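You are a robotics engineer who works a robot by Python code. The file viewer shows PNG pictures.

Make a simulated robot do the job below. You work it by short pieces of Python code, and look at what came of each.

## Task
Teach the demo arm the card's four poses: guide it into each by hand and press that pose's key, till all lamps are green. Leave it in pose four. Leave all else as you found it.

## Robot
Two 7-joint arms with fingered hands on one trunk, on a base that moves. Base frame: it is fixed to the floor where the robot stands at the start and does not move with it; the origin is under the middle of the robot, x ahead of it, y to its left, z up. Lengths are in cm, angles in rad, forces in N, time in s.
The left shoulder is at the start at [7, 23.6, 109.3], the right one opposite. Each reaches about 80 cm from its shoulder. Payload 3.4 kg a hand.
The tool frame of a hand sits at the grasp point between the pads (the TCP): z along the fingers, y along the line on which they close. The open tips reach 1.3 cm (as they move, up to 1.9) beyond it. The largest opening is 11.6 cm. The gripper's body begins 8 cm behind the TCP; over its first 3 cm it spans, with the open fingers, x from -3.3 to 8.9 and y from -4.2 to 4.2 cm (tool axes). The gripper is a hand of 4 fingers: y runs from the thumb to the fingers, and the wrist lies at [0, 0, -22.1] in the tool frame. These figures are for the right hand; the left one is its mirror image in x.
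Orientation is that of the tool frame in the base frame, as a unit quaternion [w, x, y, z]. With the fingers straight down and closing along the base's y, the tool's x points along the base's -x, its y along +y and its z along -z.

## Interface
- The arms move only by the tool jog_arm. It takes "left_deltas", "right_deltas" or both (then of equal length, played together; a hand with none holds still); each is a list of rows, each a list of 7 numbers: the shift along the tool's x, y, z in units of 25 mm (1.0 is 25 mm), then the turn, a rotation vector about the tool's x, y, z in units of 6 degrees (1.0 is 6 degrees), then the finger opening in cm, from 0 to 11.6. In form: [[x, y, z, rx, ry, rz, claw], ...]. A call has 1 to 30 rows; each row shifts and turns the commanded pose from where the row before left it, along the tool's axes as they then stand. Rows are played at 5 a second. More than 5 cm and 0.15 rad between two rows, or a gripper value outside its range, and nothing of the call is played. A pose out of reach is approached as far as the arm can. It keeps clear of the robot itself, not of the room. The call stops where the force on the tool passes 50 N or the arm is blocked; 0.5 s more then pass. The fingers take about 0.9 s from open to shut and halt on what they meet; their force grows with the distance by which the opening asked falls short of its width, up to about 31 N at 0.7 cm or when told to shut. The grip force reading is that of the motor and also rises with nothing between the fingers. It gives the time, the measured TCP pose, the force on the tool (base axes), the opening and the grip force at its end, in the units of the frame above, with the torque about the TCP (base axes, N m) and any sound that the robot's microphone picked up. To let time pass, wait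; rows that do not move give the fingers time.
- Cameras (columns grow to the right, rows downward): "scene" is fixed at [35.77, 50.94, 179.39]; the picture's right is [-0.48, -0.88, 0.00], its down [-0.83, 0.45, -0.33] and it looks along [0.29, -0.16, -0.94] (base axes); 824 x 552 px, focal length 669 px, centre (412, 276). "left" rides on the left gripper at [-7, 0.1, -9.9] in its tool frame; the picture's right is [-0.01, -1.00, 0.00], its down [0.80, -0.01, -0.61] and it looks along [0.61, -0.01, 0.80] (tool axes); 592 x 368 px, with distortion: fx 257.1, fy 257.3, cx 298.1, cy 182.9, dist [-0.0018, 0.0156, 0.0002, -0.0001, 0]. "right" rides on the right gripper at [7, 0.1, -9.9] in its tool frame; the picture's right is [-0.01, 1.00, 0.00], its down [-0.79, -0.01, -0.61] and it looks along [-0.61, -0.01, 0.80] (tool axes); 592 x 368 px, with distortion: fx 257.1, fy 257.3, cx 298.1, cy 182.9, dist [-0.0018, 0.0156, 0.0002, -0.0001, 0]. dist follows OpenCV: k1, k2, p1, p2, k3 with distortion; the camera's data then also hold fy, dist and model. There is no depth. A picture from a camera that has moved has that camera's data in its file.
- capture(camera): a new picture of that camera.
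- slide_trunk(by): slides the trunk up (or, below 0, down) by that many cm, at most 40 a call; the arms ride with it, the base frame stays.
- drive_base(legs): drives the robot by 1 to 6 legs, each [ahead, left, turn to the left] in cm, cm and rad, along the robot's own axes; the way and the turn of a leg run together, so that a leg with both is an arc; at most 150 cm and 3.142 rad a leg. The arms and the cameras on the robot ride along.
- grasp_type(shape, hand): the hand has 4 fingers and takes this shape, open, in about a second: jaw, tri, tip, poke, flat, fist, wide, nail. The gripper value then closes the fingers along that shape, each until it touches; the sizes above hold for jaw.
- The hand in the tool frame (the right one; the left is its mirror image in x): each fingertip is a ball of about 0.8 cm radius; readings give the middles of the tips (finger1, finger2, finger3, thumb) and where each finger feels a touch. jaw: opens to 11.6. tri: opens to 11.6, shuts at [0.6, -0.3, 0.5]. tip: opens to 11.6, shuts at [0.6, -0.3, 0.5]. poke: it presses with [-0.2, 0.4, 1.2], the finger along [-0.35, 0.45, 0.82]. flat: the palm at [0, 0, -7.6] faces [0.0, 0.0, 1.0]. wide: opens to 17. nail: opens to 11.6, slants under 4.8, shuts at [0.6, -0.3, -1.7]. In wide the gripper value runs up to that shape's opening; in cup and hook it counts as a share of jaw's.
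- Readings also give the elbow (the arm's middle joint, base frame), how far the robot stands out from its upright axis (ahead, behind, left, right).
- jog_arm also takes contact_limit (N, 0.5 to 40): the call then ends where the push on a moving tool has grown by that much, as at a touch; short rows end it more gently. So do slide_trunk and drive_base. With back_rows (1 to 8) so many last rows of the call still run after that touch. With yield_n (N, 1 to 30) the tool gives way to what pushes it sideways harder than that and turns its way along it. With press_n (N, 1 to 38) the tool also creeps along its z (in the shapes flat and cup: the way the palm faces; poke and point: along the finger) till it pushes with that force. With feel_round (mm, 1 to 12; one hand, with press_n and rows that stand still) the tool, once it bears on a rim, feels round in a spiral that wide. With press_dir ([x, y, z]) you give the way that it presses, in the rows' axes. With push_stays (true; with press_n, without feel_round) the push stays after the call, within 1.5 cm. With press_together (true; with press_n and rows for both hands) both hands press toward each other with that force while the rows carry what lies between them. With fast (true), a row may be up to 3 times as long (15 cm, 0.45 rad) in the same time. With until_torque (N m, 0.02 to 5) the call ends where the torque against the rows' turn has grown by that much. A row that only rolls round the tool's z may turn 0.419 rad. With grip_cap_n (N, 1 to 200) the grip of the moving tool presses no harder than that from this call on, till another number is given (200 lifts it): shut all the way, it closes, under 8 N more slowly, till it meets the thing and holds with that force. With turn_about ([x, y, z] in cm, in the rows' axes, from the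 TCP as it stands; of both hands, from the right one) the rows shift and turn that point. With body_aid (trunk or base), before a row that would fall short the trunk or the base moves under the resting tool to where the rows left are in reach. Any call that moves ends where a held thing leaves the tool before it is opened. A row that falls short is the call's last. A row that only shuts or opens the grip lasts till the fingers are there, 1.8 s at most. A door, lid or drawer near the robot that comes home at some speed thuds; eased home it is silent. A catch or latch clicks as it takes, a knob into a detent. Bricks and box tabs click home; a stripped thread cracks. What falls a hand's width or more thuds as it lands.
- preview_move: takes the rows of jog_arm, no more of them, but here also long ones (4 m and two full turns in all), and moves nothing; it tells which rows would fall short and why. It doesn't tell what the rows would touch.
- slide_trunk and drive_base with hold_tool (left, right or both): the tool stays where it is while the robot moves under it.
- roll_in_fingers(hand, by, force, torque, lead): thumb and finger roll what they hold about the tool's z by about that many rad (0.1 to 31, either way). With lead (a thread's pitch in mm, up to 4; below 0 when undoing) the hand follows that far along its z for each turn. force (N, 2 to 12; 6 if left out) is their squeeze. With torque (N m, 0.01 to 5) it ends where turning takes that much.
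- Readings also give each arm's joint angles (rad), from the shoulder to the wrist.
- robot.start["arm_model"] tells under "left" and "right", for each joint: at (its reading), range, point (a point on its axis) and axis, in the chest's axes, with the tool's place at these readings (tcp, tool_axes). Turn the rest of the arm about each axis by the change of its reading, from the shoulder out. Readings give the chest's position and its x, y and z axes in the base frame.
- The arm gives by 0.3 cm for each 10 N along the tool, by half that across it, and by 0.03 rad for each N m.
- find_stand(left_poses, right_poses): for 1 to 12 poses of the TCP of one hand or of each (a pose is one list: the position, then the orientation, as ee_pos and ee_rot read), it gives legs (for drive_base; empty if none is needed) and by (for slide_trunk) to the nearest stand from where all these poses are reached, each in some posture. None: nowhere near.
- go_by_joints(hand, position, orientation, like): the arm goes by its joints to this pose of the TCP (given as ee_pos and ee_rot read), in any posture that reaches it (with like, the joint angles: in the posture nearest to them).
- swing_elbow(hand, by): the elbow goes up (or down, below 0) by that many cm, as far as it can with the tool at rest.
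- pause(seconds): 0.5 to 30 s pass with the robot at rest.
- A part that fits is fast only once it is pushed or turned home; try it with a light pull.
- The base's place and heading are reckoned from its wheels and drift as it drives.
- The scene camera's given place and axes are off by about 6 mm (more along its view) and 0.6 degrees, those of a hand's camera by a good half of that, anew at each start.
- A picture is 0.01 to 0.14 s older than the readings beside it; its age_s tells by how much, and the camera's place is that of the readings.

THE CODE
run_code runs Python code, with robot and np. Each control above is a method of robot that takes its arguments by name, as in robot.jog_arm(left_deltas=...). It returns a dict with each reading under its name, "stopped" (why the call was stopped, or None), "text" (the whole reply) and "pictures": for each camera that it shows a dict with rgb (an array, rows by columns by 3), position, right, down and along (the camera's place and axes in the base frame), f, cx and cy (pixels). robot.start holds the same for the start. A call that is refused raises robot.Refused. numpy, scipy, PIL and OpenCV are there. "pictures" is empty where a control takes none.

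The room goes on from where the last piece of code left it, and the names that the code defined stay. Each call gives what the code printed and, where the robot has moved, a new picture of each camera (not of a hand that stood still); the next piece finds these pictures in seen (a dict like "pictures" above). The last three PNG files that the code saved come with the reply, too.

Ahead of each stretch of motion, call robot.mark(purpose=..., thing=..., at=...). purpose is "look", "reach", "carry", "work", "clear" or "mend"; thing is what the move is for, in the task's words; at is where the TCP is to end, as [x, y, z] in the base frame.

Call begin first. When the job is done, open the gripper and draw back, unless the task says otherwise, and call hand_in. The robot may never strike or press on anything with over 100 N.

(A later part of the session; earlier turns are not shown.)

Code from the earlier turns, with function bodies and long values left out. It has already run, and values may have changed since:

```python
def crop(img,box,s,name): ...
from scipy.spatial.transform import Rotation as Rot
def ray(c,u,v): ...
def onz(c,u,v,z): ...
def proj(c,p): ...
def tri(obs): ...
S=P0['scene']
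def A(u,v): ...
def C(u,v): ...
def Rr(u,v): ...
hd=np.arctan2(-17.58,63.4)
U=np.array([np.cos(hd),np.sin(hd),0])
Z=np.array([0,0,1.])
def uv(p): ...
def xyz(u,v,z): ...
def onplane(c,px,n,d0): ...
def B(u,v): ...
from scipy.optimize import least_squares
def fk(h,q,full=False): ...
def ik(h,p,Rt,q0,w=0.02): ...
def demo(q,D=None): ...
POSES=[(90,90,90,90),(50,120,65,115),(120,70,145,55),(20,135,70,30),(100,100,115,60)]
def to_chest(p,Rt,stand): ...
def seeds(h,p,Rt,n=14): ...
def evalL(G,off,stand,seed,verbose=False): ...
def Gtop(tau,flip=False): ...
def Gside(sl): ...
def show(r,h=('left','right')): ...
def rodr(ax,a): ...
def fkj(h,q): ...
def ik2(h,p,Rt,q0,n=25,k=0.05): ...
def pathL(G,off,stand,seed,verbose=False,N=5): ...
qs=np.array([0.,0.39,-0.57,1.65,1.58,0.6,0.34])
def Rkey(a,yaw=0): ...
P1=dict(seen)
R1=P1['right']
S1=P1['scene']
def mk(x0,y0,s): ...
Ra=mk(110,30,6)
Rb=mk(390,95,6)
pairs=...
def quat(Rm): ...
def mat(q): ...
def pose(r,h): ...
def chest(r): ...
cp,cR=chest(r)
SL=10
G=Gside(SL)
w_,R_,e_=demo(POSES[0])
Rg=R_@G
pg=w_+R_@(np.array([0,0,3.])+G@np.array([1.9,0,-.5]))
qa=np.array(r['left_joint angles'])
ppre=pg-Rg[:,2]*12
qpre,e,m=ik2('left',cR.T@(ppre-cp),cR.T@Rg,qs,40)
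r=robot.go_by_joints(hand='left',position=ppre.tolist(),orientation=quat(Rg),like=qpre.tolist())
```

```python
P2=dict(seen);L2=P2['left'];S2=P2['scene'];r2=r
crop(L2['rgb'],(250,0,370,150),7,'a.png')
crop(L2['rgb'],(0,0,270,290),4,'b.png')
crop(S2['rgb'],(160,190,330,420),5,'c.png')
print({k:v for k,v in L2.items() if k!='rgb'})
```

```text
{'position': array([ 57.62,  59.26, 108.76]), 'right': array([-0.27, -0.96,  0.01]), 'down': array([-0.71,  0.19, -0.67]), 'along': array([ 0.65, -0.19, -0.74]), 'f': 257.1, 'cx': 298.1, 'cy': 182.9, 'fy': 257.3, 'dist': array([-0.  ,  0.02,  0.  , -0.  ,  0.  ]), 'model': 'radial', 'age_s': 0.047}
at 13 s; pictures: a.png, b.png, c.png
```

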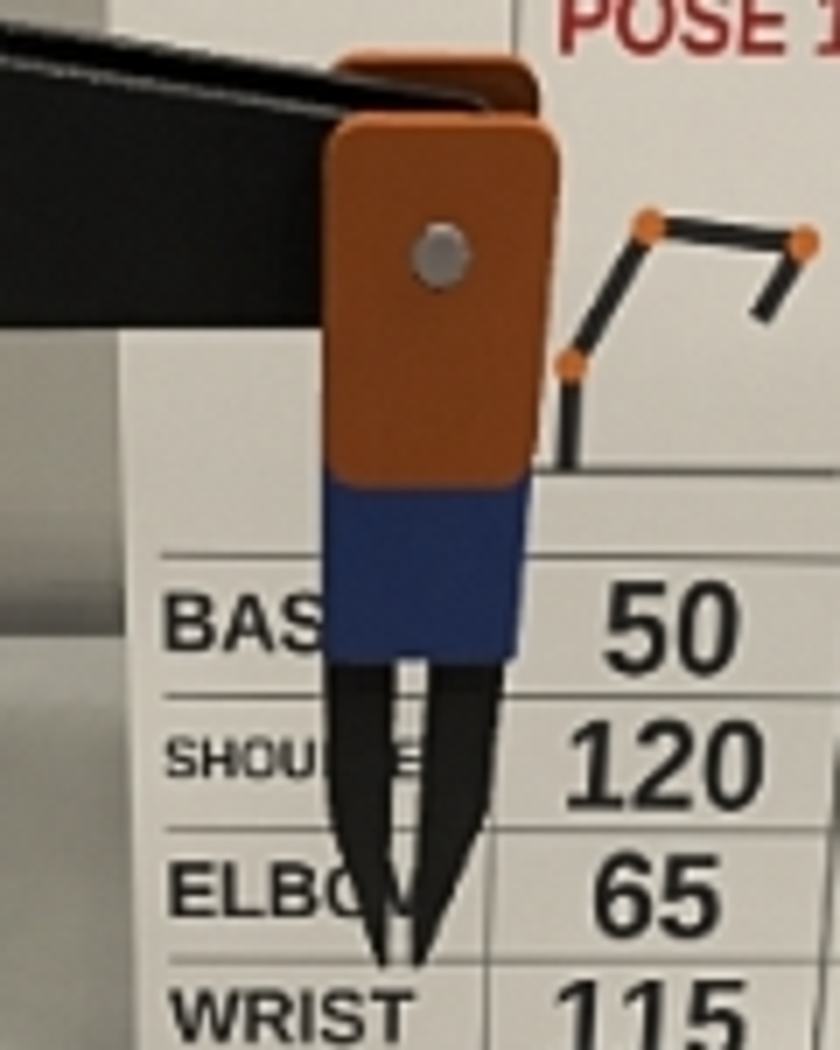

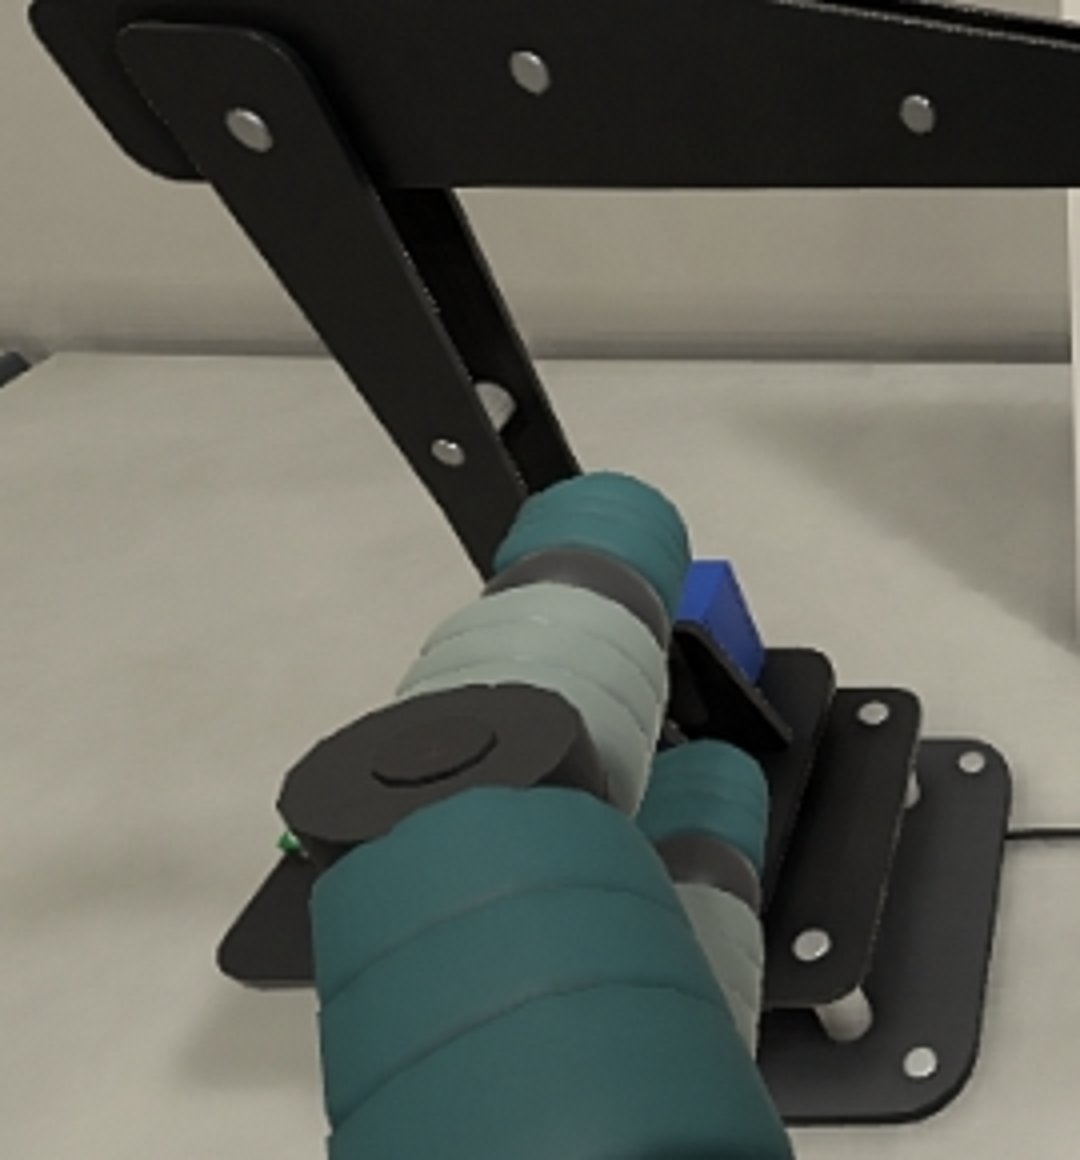

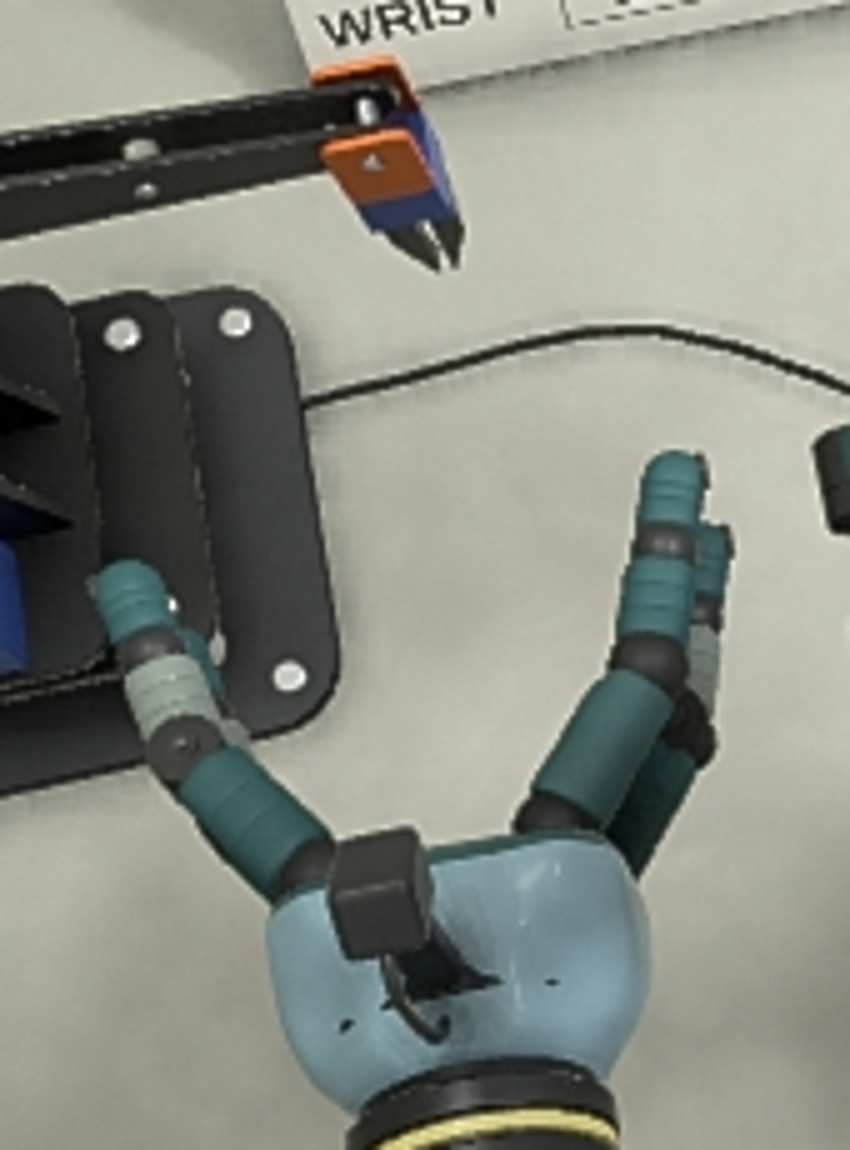

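```python
La=mk(250,0,7);Lb=mk(0,0,4);Sc=mk(160,190,5)
pp=dict(wr=(A(874,211),La(440,256)),elb=(A(219,350),Lb(249,130)),f1=(A(394,281),Lb(530,72)),f2=(A(646,240),Lb(917,114)),u1=(A(313,431),Lb(447,451)),
 s1=(A(735,372),Lb(971,762)),s2=(A(789,726),Lb(920,1062)),m1=(A(622,383),Lb(873,712)),m2=(A(659,660),Lb(812,944)),tip=(A(947,320),La(400,966)))
for n,(a,b) in pp.items():
    p,e=tri([(S,*a),(L2,*b)]);print(n,uv(p),e)
pL,RL=pose(r2,'left')
for t in r2['left_fingertips']:
    p=pL+RL@np.array(t);s_=proj(S2,p);print(t,uv(p),'scene crop px',(s_+.5-[160,190])*5-.5,'left px',proj(L2,p))
uw=uv(tri([(S,*pp['wr'][0]),(L2,*pp['wr'][1])])[0])[0]
for n,p in dict(wr=(440,256),otl=(322,130),otr=(560,130),obl=(325,488),obr=(531,488),bbl=(324,660),bbr=(515,660)).items(): print(n,uv(onplane(L2,La(*p),U,uw+0.1)))
for n,p in dict(cl=(328,790),cr=(489,805),cl0=(326,670),cr0=(503,670),tip=(400,966),fb=(300,326)).items(): print(n,uv(onplane(L2,La(*p),U,uw+1.0)))
```

```text
wr [ 59.23  71.94 102.58] [0.51, 0.51]
elb [ 59.55  88.81 102.23] [0.07, 0.07]
f1 [ 60.    84.   103.13] [0.18, 0.18]
f2 [ 59.85  77.68 102.72] [0.39, 0.39]
u1 [59.87 89.1  95.78] [0.06, 0.06]
s1 [68.06 82.09 75.77] [0.51, 0.51]
s2 [58.25 83.86 67.96] [0.44, 0.44]
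m1 [66.49 84.73 80.36] [0.36, 0.36]
m2 [58.29 85.69 77.2 ] [0.25, 0.25]
tip [60.02 72.04 93.36] [0.59, 0.59]
[-1.88, 6.51, 0.49] [ 48.87  78.9  101.6 ] scene crop px [180.93 620.06] left px [152.06 137.68]
[1.85, 6.56, 0.55] [48.27 78.95 97.92] scene crop px [226.73 683.86] left px [175.21 200.16]
[1.89, -6.61, 0.53] [48.24 65.78 97.91] scene crop px [742.94 570.43] left px [420.95 202.28]
[-1.94, -6.62, 0.49] [ 48.88  65.77 101.68] scene crop px [715.85 500.61] left px [447.3  138.53]
wr [ 59.33  71.43 102.4 ]
otl [ 59.33  72.61 103.48]
otr [ 59.33  70.35 103.5 ]
obl [ 59.33  72.57 100.09]
obr [ 59.33  70.32 100.11]
bbl [59.33 72.57 98.07]
bbr [59.33 70.33 98.1 ]
cl [60.23 72.52 95.77]
cr [60.23 70.4  95.56]
cl0 [60.23 72.55 97.45]
cr0 [60.23 70.37 97.47]
tip [60.23 71.48 92.93]
fb [ 60.23  72.85 101.42]
at 13 s; pictures: none, as the robot has not moved
```

```python
from scipy.spatial.transform import Slerp
def rows_from(p,Rm,targets):
    out=[]
    for (pt,Rt,c) in targets:
        d=Rm.T@(pt-p)/2.5;w=Rot.from_matrix(Rm.T@Rt).as_rotvec()/np.radians(6)
        out.append([float(x) for x in (*d,*w,c)]);p,Rm=pt,Rt
    return out
def ease(n,a=0.7):
    s=np.arange(1,n+1)/n;return (1-a)*s+a*(0.5-0.5*np.cos(np.pi*s))
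def line(p0,R0,c0,p1,R1_,c1,n,a=0.7):
    sl=Slerp([0,1],Rot.from_matrix([R0,R1_]))
    return [(p0+(p1-p0)*s,sl(min(s,1)).as_matrix(),c0+(c1-c0)*min(s,1)) for s in ease(n,a)]
KEY={1:xyz(43.8,49.9,82),2:xyz(43.86,44.25,82),3:xyz(43.95,38.6,82),4:xyz(44.05,32.95,82)}
RK=Rkey(26,8);TIP=np.array([0.13,0.19,0.67])
def keypose(k,h): return KEY[k]+Z*(0.8+h)-RK@TIP
pR,RR_=pose(r,'right');pL,RL=pose(r,'left')
q,e,m=ik2('right',cR.T@(keypose(1,3.5)-cp),cR.T@RK,np.array(r['right_joint angles']),30,k=0.0);P=fkj('right',q)[3]
print(q,m,uv(cp+P@cR.T)[[3,5]],proj(S,cp+P@cR.T)[[3,5]])
pg1=pg+xyz(-0.6,-1.0,0.2)
n=11
tl=line(pL,RL,11.6,pg1-Rg[:,2]*5,Rg,5.5,n);tr=line(pR,RR_,0,keypose(1,3.5),RK,0,n)
ld=rows_from(pL,RL,tl);rd=rows_from(pR,RR_,tr)
pv=robot.preview_move(left_deltas=ld,right_deltas=rd);print(pv['text'][:600])
```

```text
[ 0.9   0.53 -1.72  2.    0.37 -1.37 -0.03] 0.5117572520040596 [[ 32.67  18.66 113.73]
 [ 34.04  48.33 106.86]] [[764.34 299.17]
 [475.96 365.39]]
every row is in reach
left fingertips at the last pose, as now bent (base frame): [[74.1, 60.5, 100.9], [73.4, 60.7, 97.2], [69.9, 48.0, 97.2], [70.5, 47.8, 100.9]]
right fingertips at the last pose, as now bent (base frame): [[52.7, 37.7, 88.2], [56.1, 37.4, 89.8], [55.8, 34.8, 89.8], [55.4, 36.3, 86.5]]
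at 13 s; pictures: scene
```

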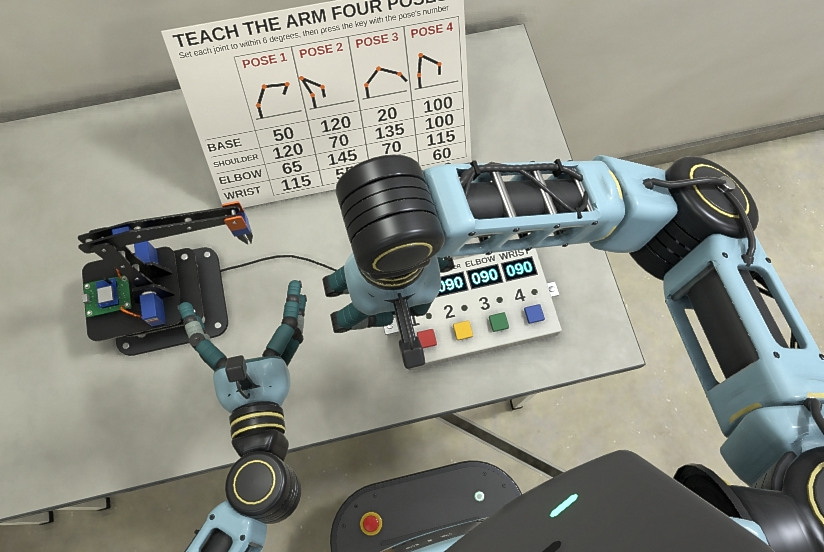

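```python
RK=Rkey(30,6)
tr=line(pR,RR_,0,keypose(1,3.5),RK,0,n);rd=rows_from(pR,RR_,tr)
robot.mark(purpose='reach',thing="the demo arm's hand (left) and key 1 (right)",at=pg1.tolist())
r=robot.jog_arm(left_deltas=ld,right_deltas=rd);show(r);r3=r
print(r['chest position'],r['robot x, y, heading'])
```

```text
t 15.9 stopped None
left pos [71.53, 54.28, 99.13] uv [54.43 71.42 99.13] rot [0.639, 0.102, 0.757, -0.088] F [-0.4, -0.8, 0.0] M [0.0, 0.0, 0.0] w 4.95 gf 0.1
   q [-0.276, 0.548, -0.539, 2.101, 2.119, 0.696, -0.187] tips [[-1.93, 3.22, 0.44], [1.94, 3.18, 0.36], [1.93, -3.22, 0.53], [-1.93, -3.44, 0.45]] {}
right pos [55.29, 36.21, 86.83] uv [43.6  49.67 86.83] rot [0.258, 0.078, 0.963, -0.021] F [0.1, 0.7, 0.0] M [-0.01, -0.02, -0.02] w 0.0 gf 0.1
   q [1.045, 0.49, -1.92, 2.025, 0.326, -1.361, 0.188] tips [[1.89, 1.21, -2.1], [-1.89, 1.3, -2.11], [-1.93, -1.23, -2.07], [0.13, 0.19, 0.67]] {}
[20.2, 49.85, 129.75] [20.19, 49.84, -0.255]
at 16 s; pictures: scene, right, left
```

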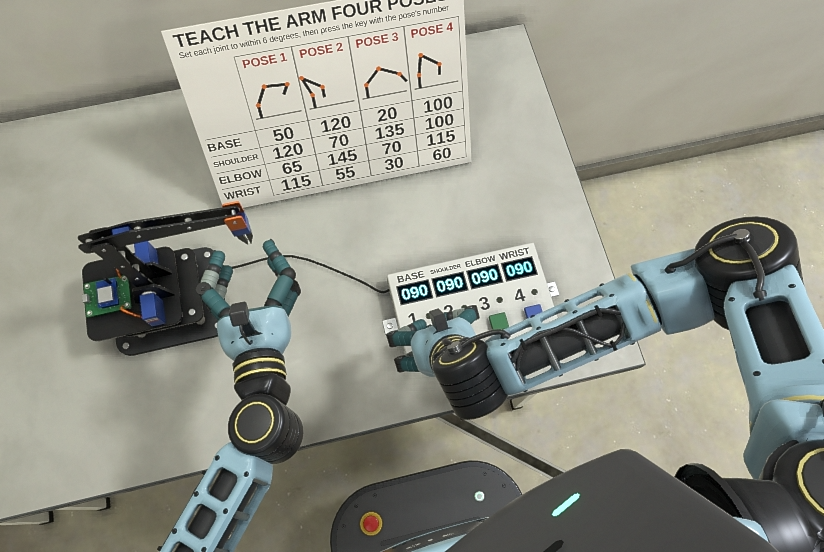

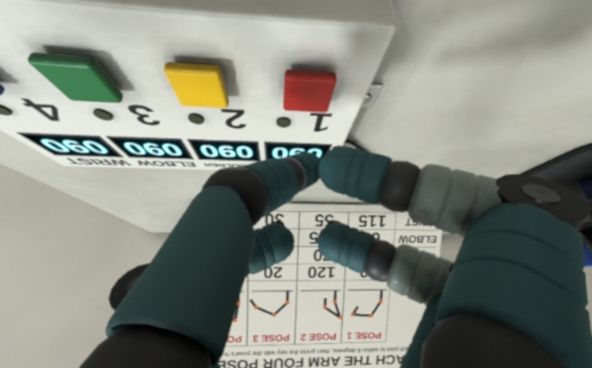

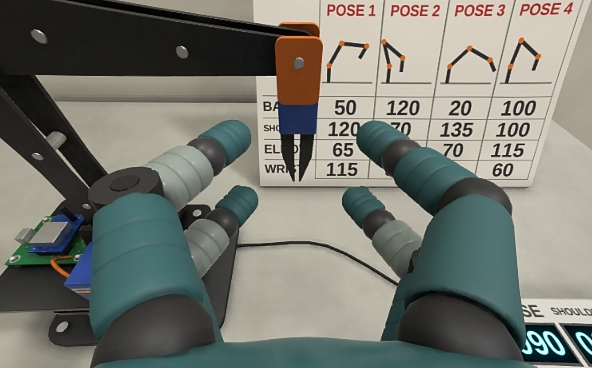

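```python
P3=dict(seen);L3=P3['left'];S3=P3['scene'];R3=P3['right']
crop(L3['rgb'],(190,10,410,240),5,'a.png')
crop(L3['rgb'],(0,0,230,368),3.2,'b.png')
crop(S3['rgb'],(185,195,315,345),8,'c.png')
pL,RL=pose(r3,'left')
for t in r3['left_fingertips']:
    p=pL+RL@np.array(t);print(t,uv(p),'scene crop',(proj(S3,p)+.5-[185,195])*8-.5,'left crop',(proj(L3,p)+.5-[190,10])*5-.5)
```

```text
[-1.93, 3.22, 0.44] [ 55.18  74.64 100.95] scene crop [323.85 527.09] left crop [180.02 607.95]
[1.94, 3.18, 0.36] [54.45 74.59 97.15] scene crop [394.62 649.81] left crop [241.45 946.05]
[1.93, -3.22, 0.53] [54.63 68.19 97.15] scene crop [781.07 556.01] left crop [841.4  938.39]
[-1.93, -3.44, 0.45] [ 55.19  67.98 100.97] scene crop [743.86 435.57] left crop [933.31 613.13]
at 16 s; pictures: a.png, b.png, c.png
```

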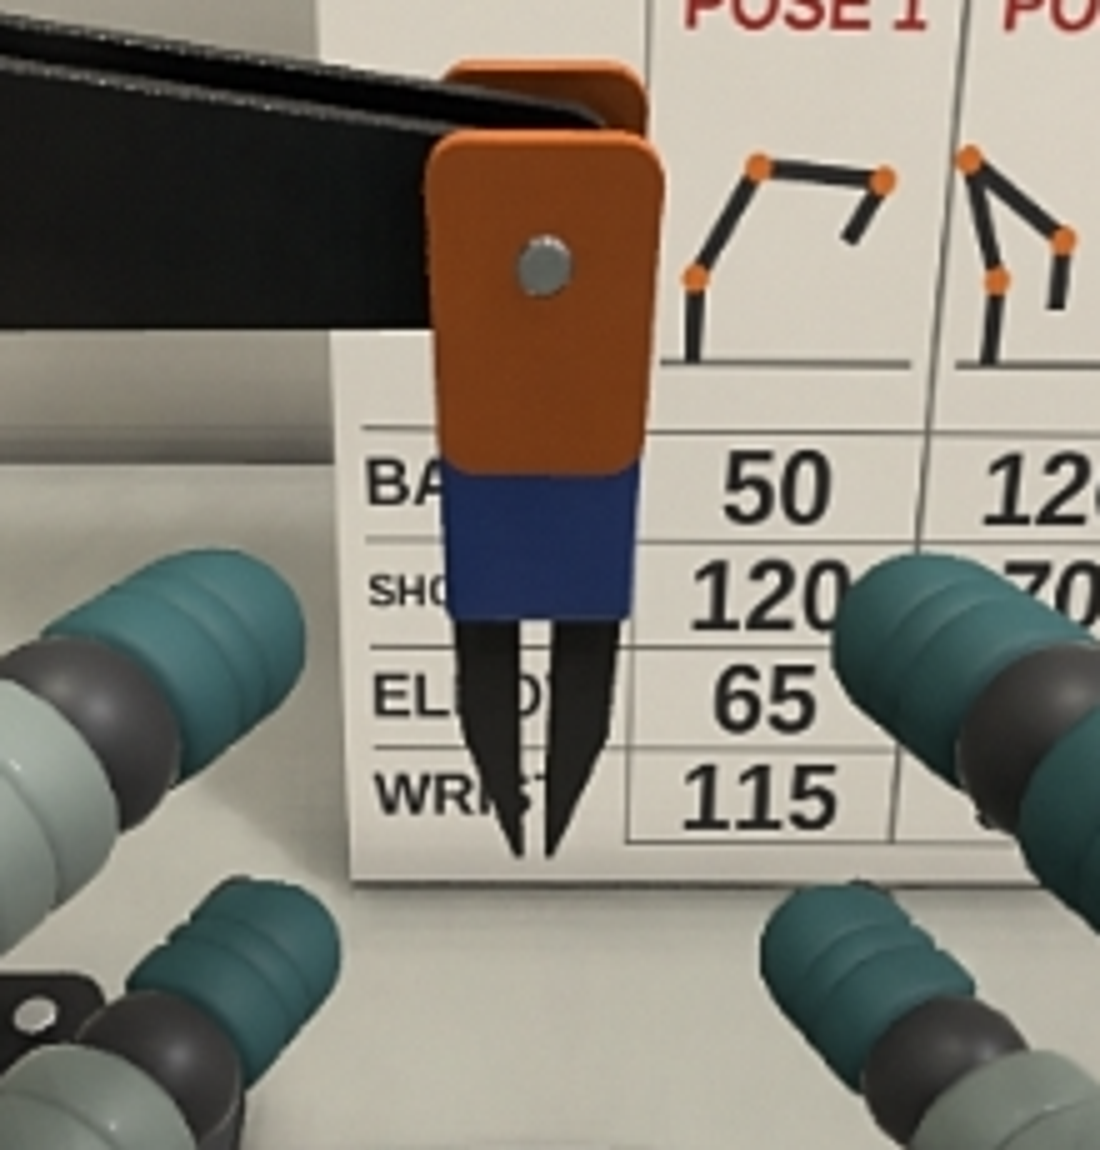

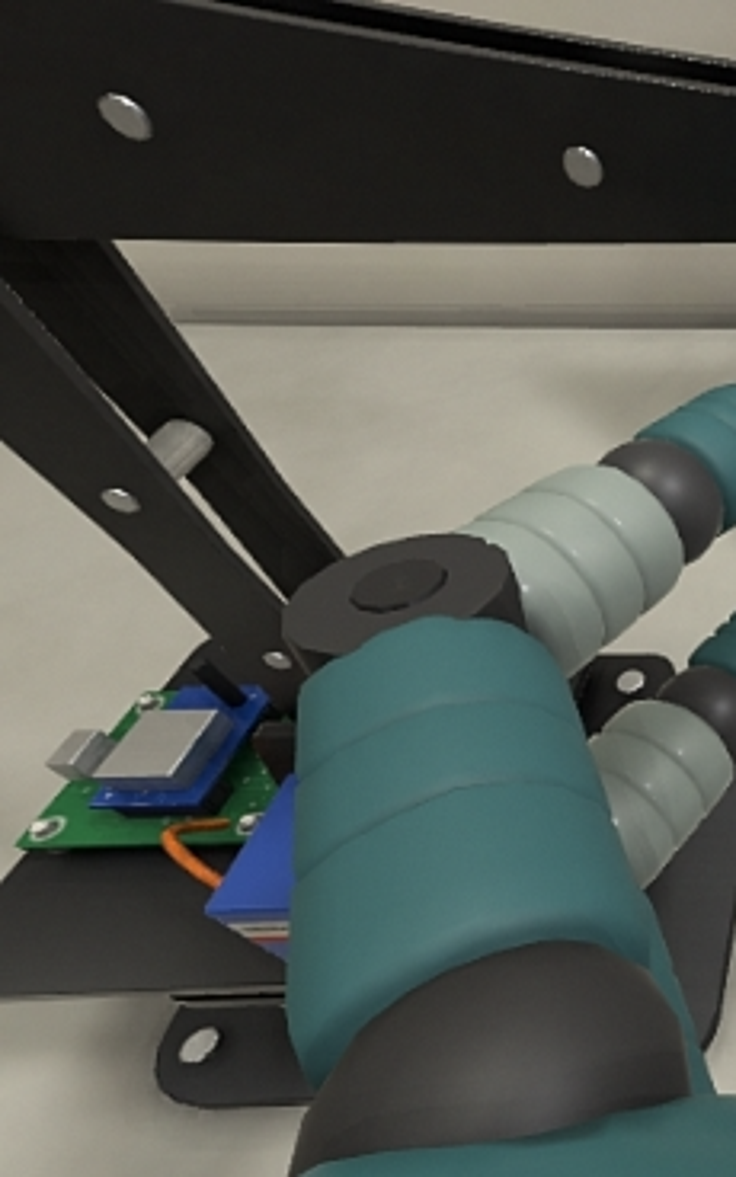

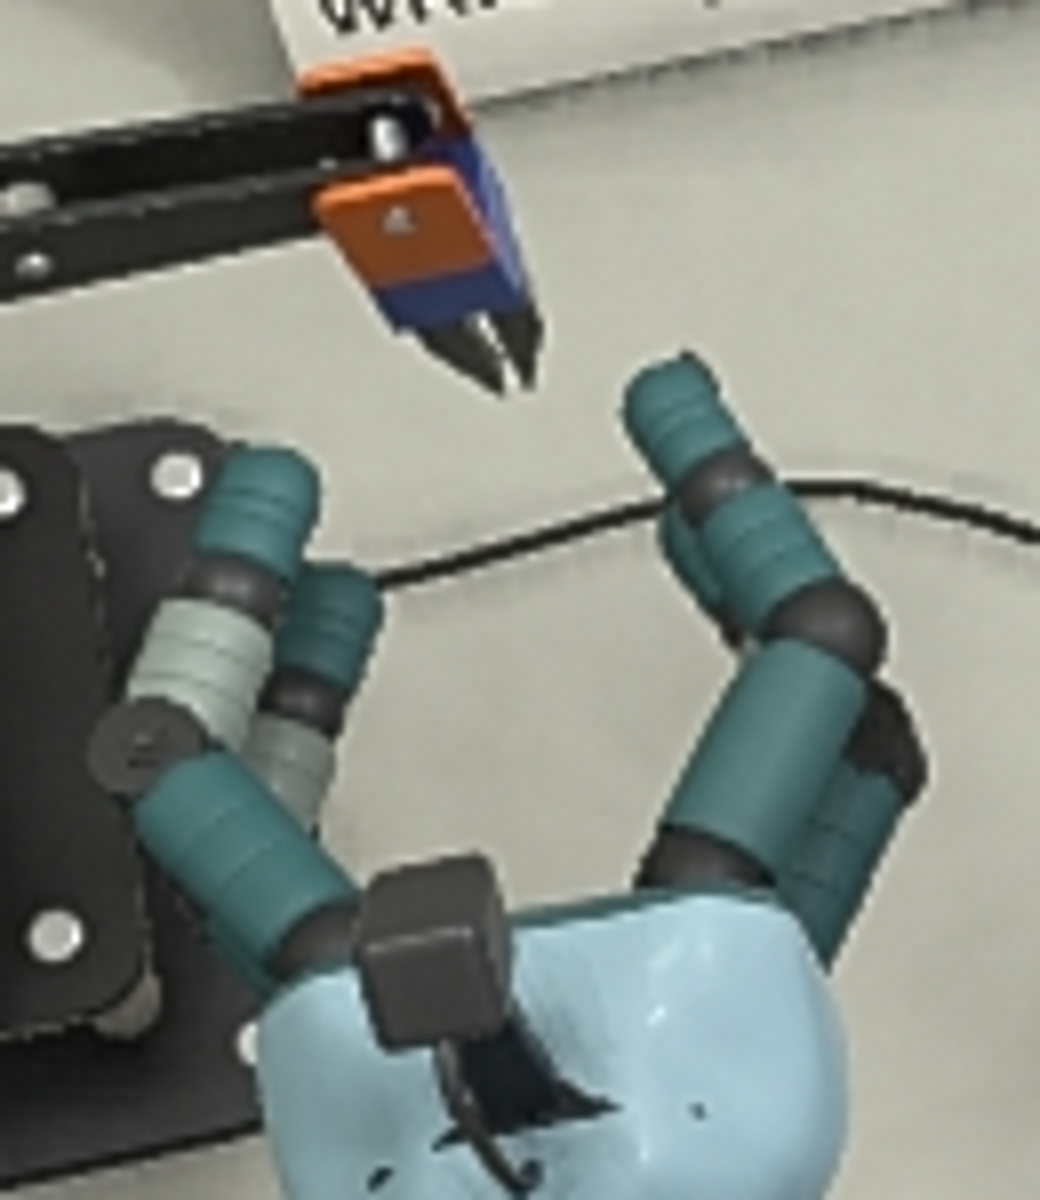

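```python
crop(R3['rgb'],(0,0,410,190),3.6,'a.png')
crop(S3['rgb'],(370,230,580,430),5,'b.png')
pR,RR_=pose(r3,'right')
for t in r3['right_fingertips']:
    p=pR+RR_@np.array(t);print(t,uv(p),'right crop',(proj(R3,p)+.5)*3.6-.5)
```

```text
[1.89, 1.21, -2.1] [40.8  50.58 87.7 ] right crop [1224.62  594.81]
[-1.89, 1.3, -2.11] [44.04 51.02 89.6 ] right crop [1205.18  850.24]
[-1.93, -1.23, -2.07] [44.37 48.51 89.59] right crop [1002.09  851.2 ]
[0.13, 0.19, 0.67] [43.8  49.88 86.18] right crop [1111.21  591.71]
at 16 s; pictures: a.png, b.png
```

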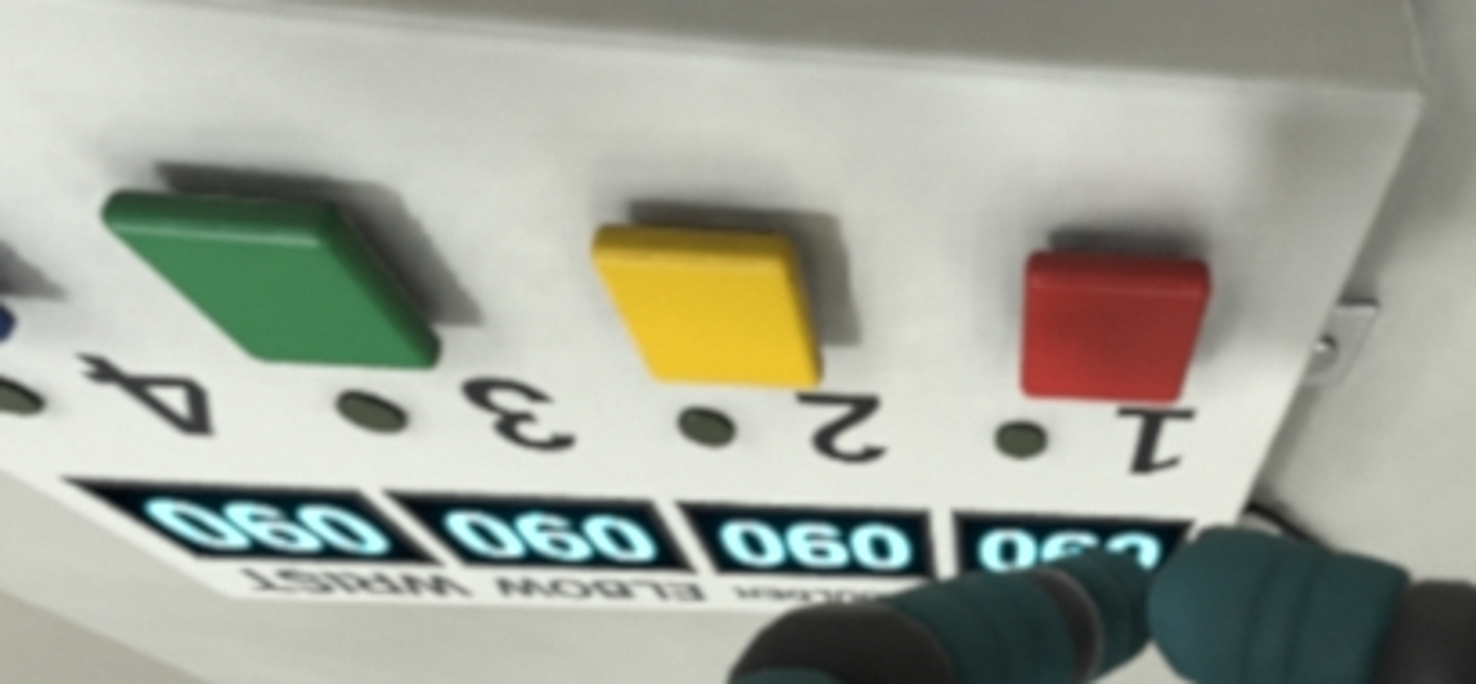

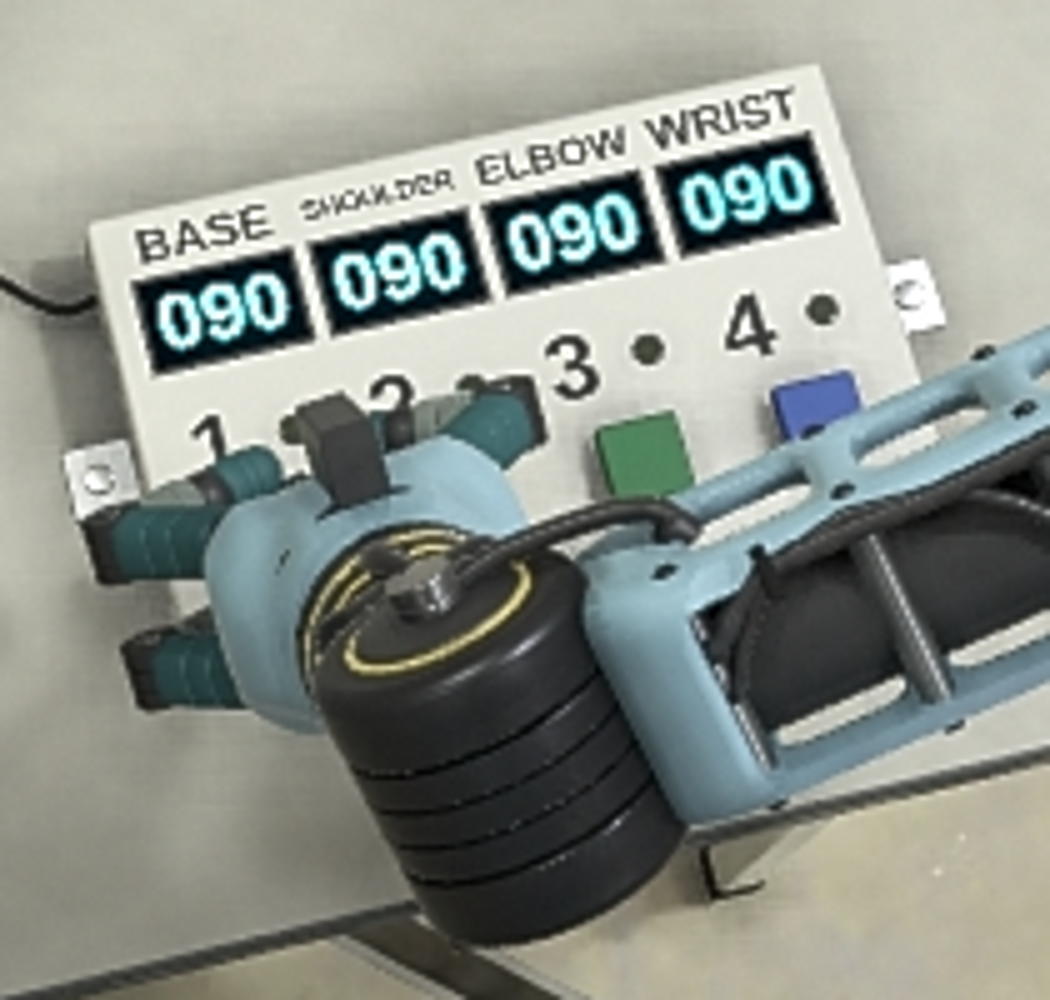

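```python
L3a=mk(190,10,5);L3b=mk(0,0,3.2);S3c=mk(185,195,8);R3a=mk(0,0,3.6)
CAM=dict(S=S,L2=L2,L3=L3,R1=R1,R3=R3)
OBS=[]
def add(n,**kw):
    for c,p in kw.items(): OBS.append((n,c,np.array(p,float)))
add('wr',S=A(874,211),L2=La(440,256),L3=L3a(545,266),R1=Rb(316,924))
add('elb',S=A(219,350),L2=Lb(249,130))
add('f1',S=A(394,281),L2=Lb(530,72),L3=L3b(125,117))
add('f2',S=A(646,240),L2=Lb(917,114),L3=L3b(583,166),R1=Rb(1182,925))
add('u1',S=A(313,431),L2=Lb(447,451),L3=L3b(120,499))
add('u2',S=A(385,493),L3=L3b(277,659))
add('s1',S=A(735,372),L2=Lb(971,762))
add('s2',S=A(789,726),L2=Lb(920,1062),R1=Rb(314,171))
add('s3',S=A(329,829),L3=L3b(199,1045),R1=Rb(798,160))
add('m1',S=A(622,383),L2=Lb(873,712),L3=L3b(630,681))
add('m2',S=A(659,660),L2=Lb(812,944),R1=Rb(453,283))
add('tip',S=S3c(517,392),L2=La(400,966),L3=L3a(535,857))
add('bbl',L2=La(324,660),L3=L3a(449,619),S=S3c(398,335))
add('bbr',L2=La(515,660),L3=L3a(630,619))
add('k1',S=C(285,541),R1=Ra(931,243),R3=R3a(1110,347))
add('k2',S=C(466,498),R1=Ra(702,245),R3=R3a(715,327))
add('k3',S=C(645,457),R1=Ra(474,248),R3=R3a(285,305))
add('l1',S=C(294,430),R1=Ra(900,379),R3=R3a(1021,440))
add('l2',S=C(471,389),R1=Ra(688,382),R3=R3a(707,427),L2=(540,318))
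add('l3',S=C(647,349),R1=Ra(475,385),R3=R3a(372,413))
add('l4',S=C(821,309),R1=Ra(263,387),R3=R3a(10,396))
add('b4',S=C(198,682),R1=Ra(1068,80),R3=R3a(1422,98))
add('b2',S=C(820,65),R1=Ra(287,657),R3=R3a(225,597))
OBS=[o for o in OBS if not(o[0]=='l2' and o[1]=='L2')]
FIX=[]
pL,RL=pose(r3,'left');ft=np.array(r3['left_fingertips'])
for i,p in enumerate([(213,637),(268,948),(833,953),(923,640)]): FIX.append((pL+RL@ft[i],'L3',np.array(L3a(*p)),3.))
for i,p in [(0,(268,497)),(1,(333,610)),(3,(673,408))]: FIX.append((pL+RL@ft[i],'S',np.array(S3c(*p)),1.2))
pL2,RL2=pose(r2,'left');ft2=np.array(r2['left_fingertips'])
for i,p in [(0,(131,592)),(3,(673,484))]: FIX.append((pL2+RL2@ft2[i],'S',np.array(Sc(*p)),1.2))
names=sorted({o[0] for o in OBS})
X0=np.array([tri([(CAM[c],*p) for n_,c,p in OBS if n_==n])[0] for n in names])
def adj(c,t,w):
    M=np.stack([c['right'],c['down'],c['along']],1);M2=M@Rot.from_rotvec(w).as_matrix()
    d=dict(c);d['position']=c['position']+M@t;d['right'],d['down'],d['along']=M2.T;return d
def cams(x):
    s,l,rr=x[:6],x[6:12],x[12:18];e=x[18:42].reshape(4,6)
    out={'S':adj(S,s[:3],s[3:])}
    for i,(k,m) in enumerate([('L2',l),('L3',l),('R1',rr),('R3',rr)]): out[k]=adj(CAM[k],(m+e[i])[:3],(m+e[i])[3:])
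    return out
sig=np.r_[[1.2]*3,[.015]*3,[.3]*3,[.006]*3,[.3]*3,[.006]*3,np.tile([.05]*3+[.002]*3,4)]
def res(x):
    cs=cams(x);X=x[42:].reshape(-1,3);P=dict(zip(names,X));out=[x[:42]/sig]
    for n,c,p in OBS: out.append((proj(cs[c],P[n])-p)/(0.4 if c=='S' else 0.6))
    for p3,c,p,s in FIX: out.append((proj(cs[c],p3)-p)/s)
    z=lambda n:P[n][2]
    out.append(np.array([z('s1')-z('s2'),z('s2')-z('s3'),z('m1')-z('m2'),z('k1')-z('k2'),z('k2')-z('k3'),z('l1')-z('l2'),z('l1')-z('l3'),z('l1')-z('l4'),z('b4')-z('b2'),z('wr')-z('elb'),z('bbl')-z('bbr')])/0.06)
    out.append((P['u1']-P['elb'])[:2]/0.06);out.append((P['u2']-P['elb'])[:2]/0.08)
    return np.concatenate(out)
sol=least_squares(res,np.r_[np.zeros(42),X0.ravel()],loss='soft_l1',x_scale=np.r_[sig,np.ones(X0.size)*0.3])
print(sol.cost,len(sol.fun),np.abs(sol.fun).max());print(sol.x[:18]/sig[:18])
PT=dict(zip(names,sol.x[42:].reshape(-1,3)));CS=cams(sol.x);XC=sol.x.copy()
for n in names: print(n,uv(PT[n]))
```

```text
176.02126573244723 209 158.41234819508657
[ 0.21  0.13 -0.22 -0.09  0.65 -0.97 -0.49 -0.38 -1.    0.32  0.9   0.02 -0.69  0.52  0.77  1.15 -0.36  0.81]
b2 [55.32 29.48 81.34]
b4 [40.22 53.08 81.34]
bbl [58.27 72.59 98.89]
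bbr [58.33 70.45 98.88]
elb [ 58.03  87.62 102.97]
f1 [ 58.48  83.07 103.8 ]
f2 [ 58.52  77.05 103.33]
k1 [43.59 49.7  82.4 ]
k2 [43.68 44.09 82.4 ]
k3 [43.76 38.47 82.42]
l1 [47.13 48.54 81.51]
l2 [47.23 42.93 81.5 ]
l3 [47.31 37.31 81.52]
l4 [47.45 31.78 81.52]
m1 [63.92 83.2  83.31]
m2 [54.86 83.06 83.3 ]
s1 [65.44 80.72 79.02]
s2 [53.37 80.51 79.02]
s3 [53.14 94.6  79.02]
tip [59.02 71.53 94.04]
u1 [58.03 87.62 97.17]
u2 [58.05 87.62 92.14]
wr [ 58.34  71.53 102.98]
at 16 s; pictures: none, as the robot has not moved
```

```python
OBS=[o for o in OBS if not(o[0]=='f2' and o[1]=='R1')]
sol=least_squares(res,XC,loss='soft_l1',x_scale=np.r_[sig,np.ones(X0.size)*0.3])
print(sol.cost,np.abs(sol.fun).max())
PT=dict(zip(names,sol.x[42:].reshape(-1,3)));CS=cams(sol.x);XC=sol.x.copy()
for n in names: print(n,uv(PT[n]))
SS=CS['S']
# knuckles in tool frame
for nm,px,xx in [('f1 knuckle',(148,748),-1.9),('f1 mid',(232,588),-1.9),('thumb knuckle',(828,632),-1.9),('f3 knuckle',(872,745),1.9)]:
    p=onplane(SS,S3c(*px),RL[:,0],RL[:,0]@pL+xx);print(nm,RL.T@(p-pL))
# servo top corners
for z in (88.5,89.5): print('servo',[uv(onz(SS,*A(*p),z)) for p in [(400,578),(476,566),(490,682),(412,697)]])
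print('far orange top',uv(onplane(CS['L3'],L3a(545,60),Z,104.1)),uv(onplane(CS['L3'],L3a(545,134),Z,104.1)))
for n,p in dict(top=(545,137),ob=(545,477),bb=(540,619),fb=(400,328)).items(): print(n,uv(onplane(CS['L3'],L3a(*p),U,uv(PT['wr'])[0]+(0.08 if n!='fb' else 0.45))))
for n,p in dict(cl=(464,735),cr=(609,735)).items(): print(n,uv(onplane(CS['L3'],L3a(*p),U,59.2)))
```

```text
13.433066862295657 1.5324402030223894
b2 [55.28 29.49 81.23]
b4 [40.18 53.11 81.22]
bbl [58.28 72.58 98.86]
bbr [58.33 70.45 98.86]
elb [ 58.05  87.61 102.95]
f1 [ 58.52  83.06 103.77]
f2 [ 58.58  77.04 103.29]
k1 [43.57 49.73 82.26]
k2 [43.65 44.1  82.26]
k3 [43.73 38.48 82.28]
l1 [47.11 48.57 81.38]
l2 [47.2  42.95 81.38]
l3 [47.27 37.33 81.39]
l4 [47.41 31.79 81.39]
m1 [63.89 83.21 83.3 ]
m2 [54.83 83.08 83.29]
s1 [65.39 80.73 79.  ]
s2 [53.33 80.54 79.  ]
s3 [53.11 94.64 79.  ]
tip [59.01 71.53 94.03]
u1 [58.05 87.62 97.15]
u2 [58.05 87.63 92.12]
wr [ 58.32  71.53 102.97]
f1 knuckle [-1.9   5.25 -3.77]
f1 mid [-1.9   3.77 -1.25]
thumb knuckle [-1.9  -5.17 -4.18]
f3 knuckle [ 1.9  -5.16 -4.16]
servo [array([56.97, 88.65, 88.5 ]), array([56.87, 86.52, 88.5 ]), array([53.35, 86.46, 88.5 ]), array([53.38, 88.63, 88.5 ])]
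servo [array([56.57, 88.31, 89.5 ]), array([56.47, 86.21, 89.5 ]), array([52.99, 86.16, 89.5 ]), array([53.03, 88.3 , 89.5 ])]
far orange top [ 60.5   71.53 104.1 ] [ 58.36  71.54 104.1 ]
top [ 58.4   71.54 104.06]
ob [ 58.4   71.48 100.69]
bb [58.4  71.51 98.81]
fb [ 58.77  72.99 102.15]
cl [59.2  72.53 96.25]
cr [59.2  70.52 96.28]
at 16 s; pictures: none, as the robot has not moved
```

```python
DM=dict(c=xyz(59.25,87.63,88.17),L1=14.8,L2=16.1,h0=hd-np.pi/2+np.radians(0.7))
G=Gside(8);OFF=np.array([0,0.1,3.4])+G@np.array([1.92,0,-.45])
def tcp_for(q,D=None):
    w_,R_,e_=demo(q,D);return w_+R_@OFF,R_@G
print(uv(demo(POSES[0])[0]))
pg2,Rg2=tcp_for(POSES[0]);pL,RL=pose(r,'left')
print(uv(pg2))
tl=line(pL,RL,5.4,pg2,Rg2,4.0,6)
robot.mark(purpose='reach',thing="the demo arm's hand",at=pg2.tolist())
r=robot.jog_arm(left_deltas=rows_from(pL,RL,tl),contact_limit=4);show(r,['left'])
if r['stopped'] is None:
    Lpre=r['pictures']['left']
    r=robot.jog_arm(left_deltas=[[0,0,0,0,0,0,0.0]]*2,grip_cap_n=20);show(r,['left']);print(r['text'])
r4=r
def look(name='a.png'):
    s=robot.capture(camera='scene')['pictures']['scene'];crop(s['rgb'],(375,235,575,365),5,name);return s
s=look()
```

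```text
[ 59.45  71.53 102.97]
[58.83 71.52 97.73]
t 18.3 stopped None
left pos [75.64, 53.07, 97.72] uv [58.71 71.35 97.72] rot [0.648, 0.098, 0.75, -0.085] F [0.1, -0.3, -0.9] M [-0.02, 0.01, 0.02] w 3.96 gf 0.0
   q [-0.14, 0.469, -0.546, 1.918, 2.087, 0.632, -0.145] tips [[-1.91, 2.79, 0.54], [1.89, 2.77, 0.45], [1.84, -2.74, 0.54], [-1.86, -2.85, 0.54]] {}
Traceback (most recent call last):
  File "code23", line 13, in <module>
    Lpre=r['pictures']['left']
         ~~~~~~~~~~~~~^^^^^^^^
KeyError: 'left'
at 18 s; pictures: scene, left
```

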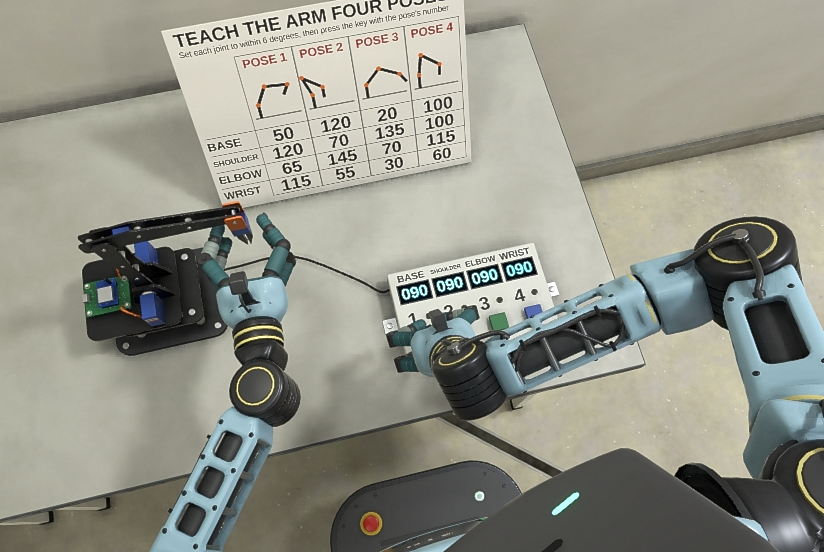

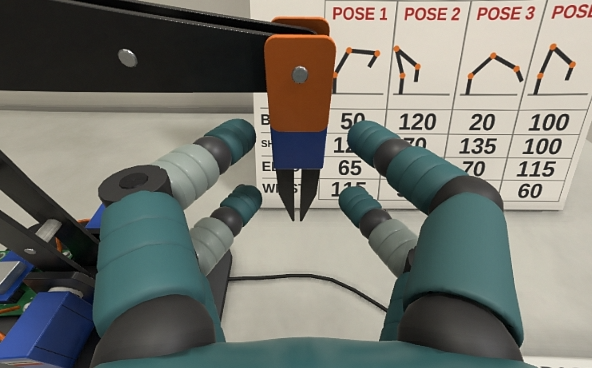

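```python
L4=seen['left'];r4=r
def look(name='a.png'):
    s=robot.capture(camera='scene')['pictures']['scene'];crop(s['rgb'],(375,235,575,365),5,name);return s
L4c=adj(L4,XC[6:9],XC[9:12]);print('wr pred',proj(L4c,PT['wr']),'tip',proj(L4c,PT['tip']))
r=robot.jog_arm(left_deltas=[[0,0.04,0.04,0,0,0,0.0],[0,0,0,0,0,0,0.0]],grip_cap_n=20);print(r['text']);r5=r
s=look()
```

```text
wr pred [297.83  66.34] tip [295.91 216.25]
time: 20.1
left_ee_pos: [75.95, 53.32, 97.77]
left_ee_rot: [0.649, 0.099, 0.749, -0.086]
left_contact_force: [-0.5, -0.8, 0.4]
left_moment: [0.06, -0.01, -0.02]
left_grip_width: 1.71
left_grip_force: 16.9
left_shape: tip
left_fingertips: [[-1.94, 1.59, 0.4], [2.0, 1.44, 0.4], [1.89, -1.39, 0.35], [-1.92, -1.6, 0.43]]
left_touch: [[-1.87, 1.1, 0.4], [1.74, 0.9, 0.39], [1.7, -0.91, 0.44], [-1.9, -1.16, 0.39]]
left_joint angles: [-0.138, 0.475, -0.541, 1.918, 2.094, 0.63, -0.147]
left_elbow: [34.83, 81.94, 104.65]
right_ee_pos: [55.28, 36.19, 86.84]
right_ee_rot: [0.259, 0.078, 0.963, -0.022]
right_contact_force: [-0.3, -0.5, -0.3]
right_moment: [-0.03, 0.06, 0.0]
right_grip_width: 0.0
right_grip_force: 0.1
right_shape: poke
right_fingertips: [[1.89, 1.21, -2.1], [-1.89, 1.3, -2.11], [-1.93, -1.23, -2.07], [0.13, 0.19, 0.67]]
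right_joint angles: [1.044, 0.489, -1.92, 2.025, 0.323, -1.365, 0.19]
right_elbow: [38.91, 9.87, 115.83]
left joints allow a turn about the tool's z of: [3.316, -4.363]
trunk travel left (down, up): [-80.4, 13.6]
robot x, y, heading: [20.19, 49.83, -0.255]
stands out: [55.1, 26.3, 42.0, 40.7]
chest position: [20.26, 49.71, 129.72]
chest axes: [[0.9672, -0.2542, -0.0021], [0.2542, 0.9672, 0.0], [0.002, -0.0005, 1.0]]
at 20 s; pictures: scene, left, a.png
```

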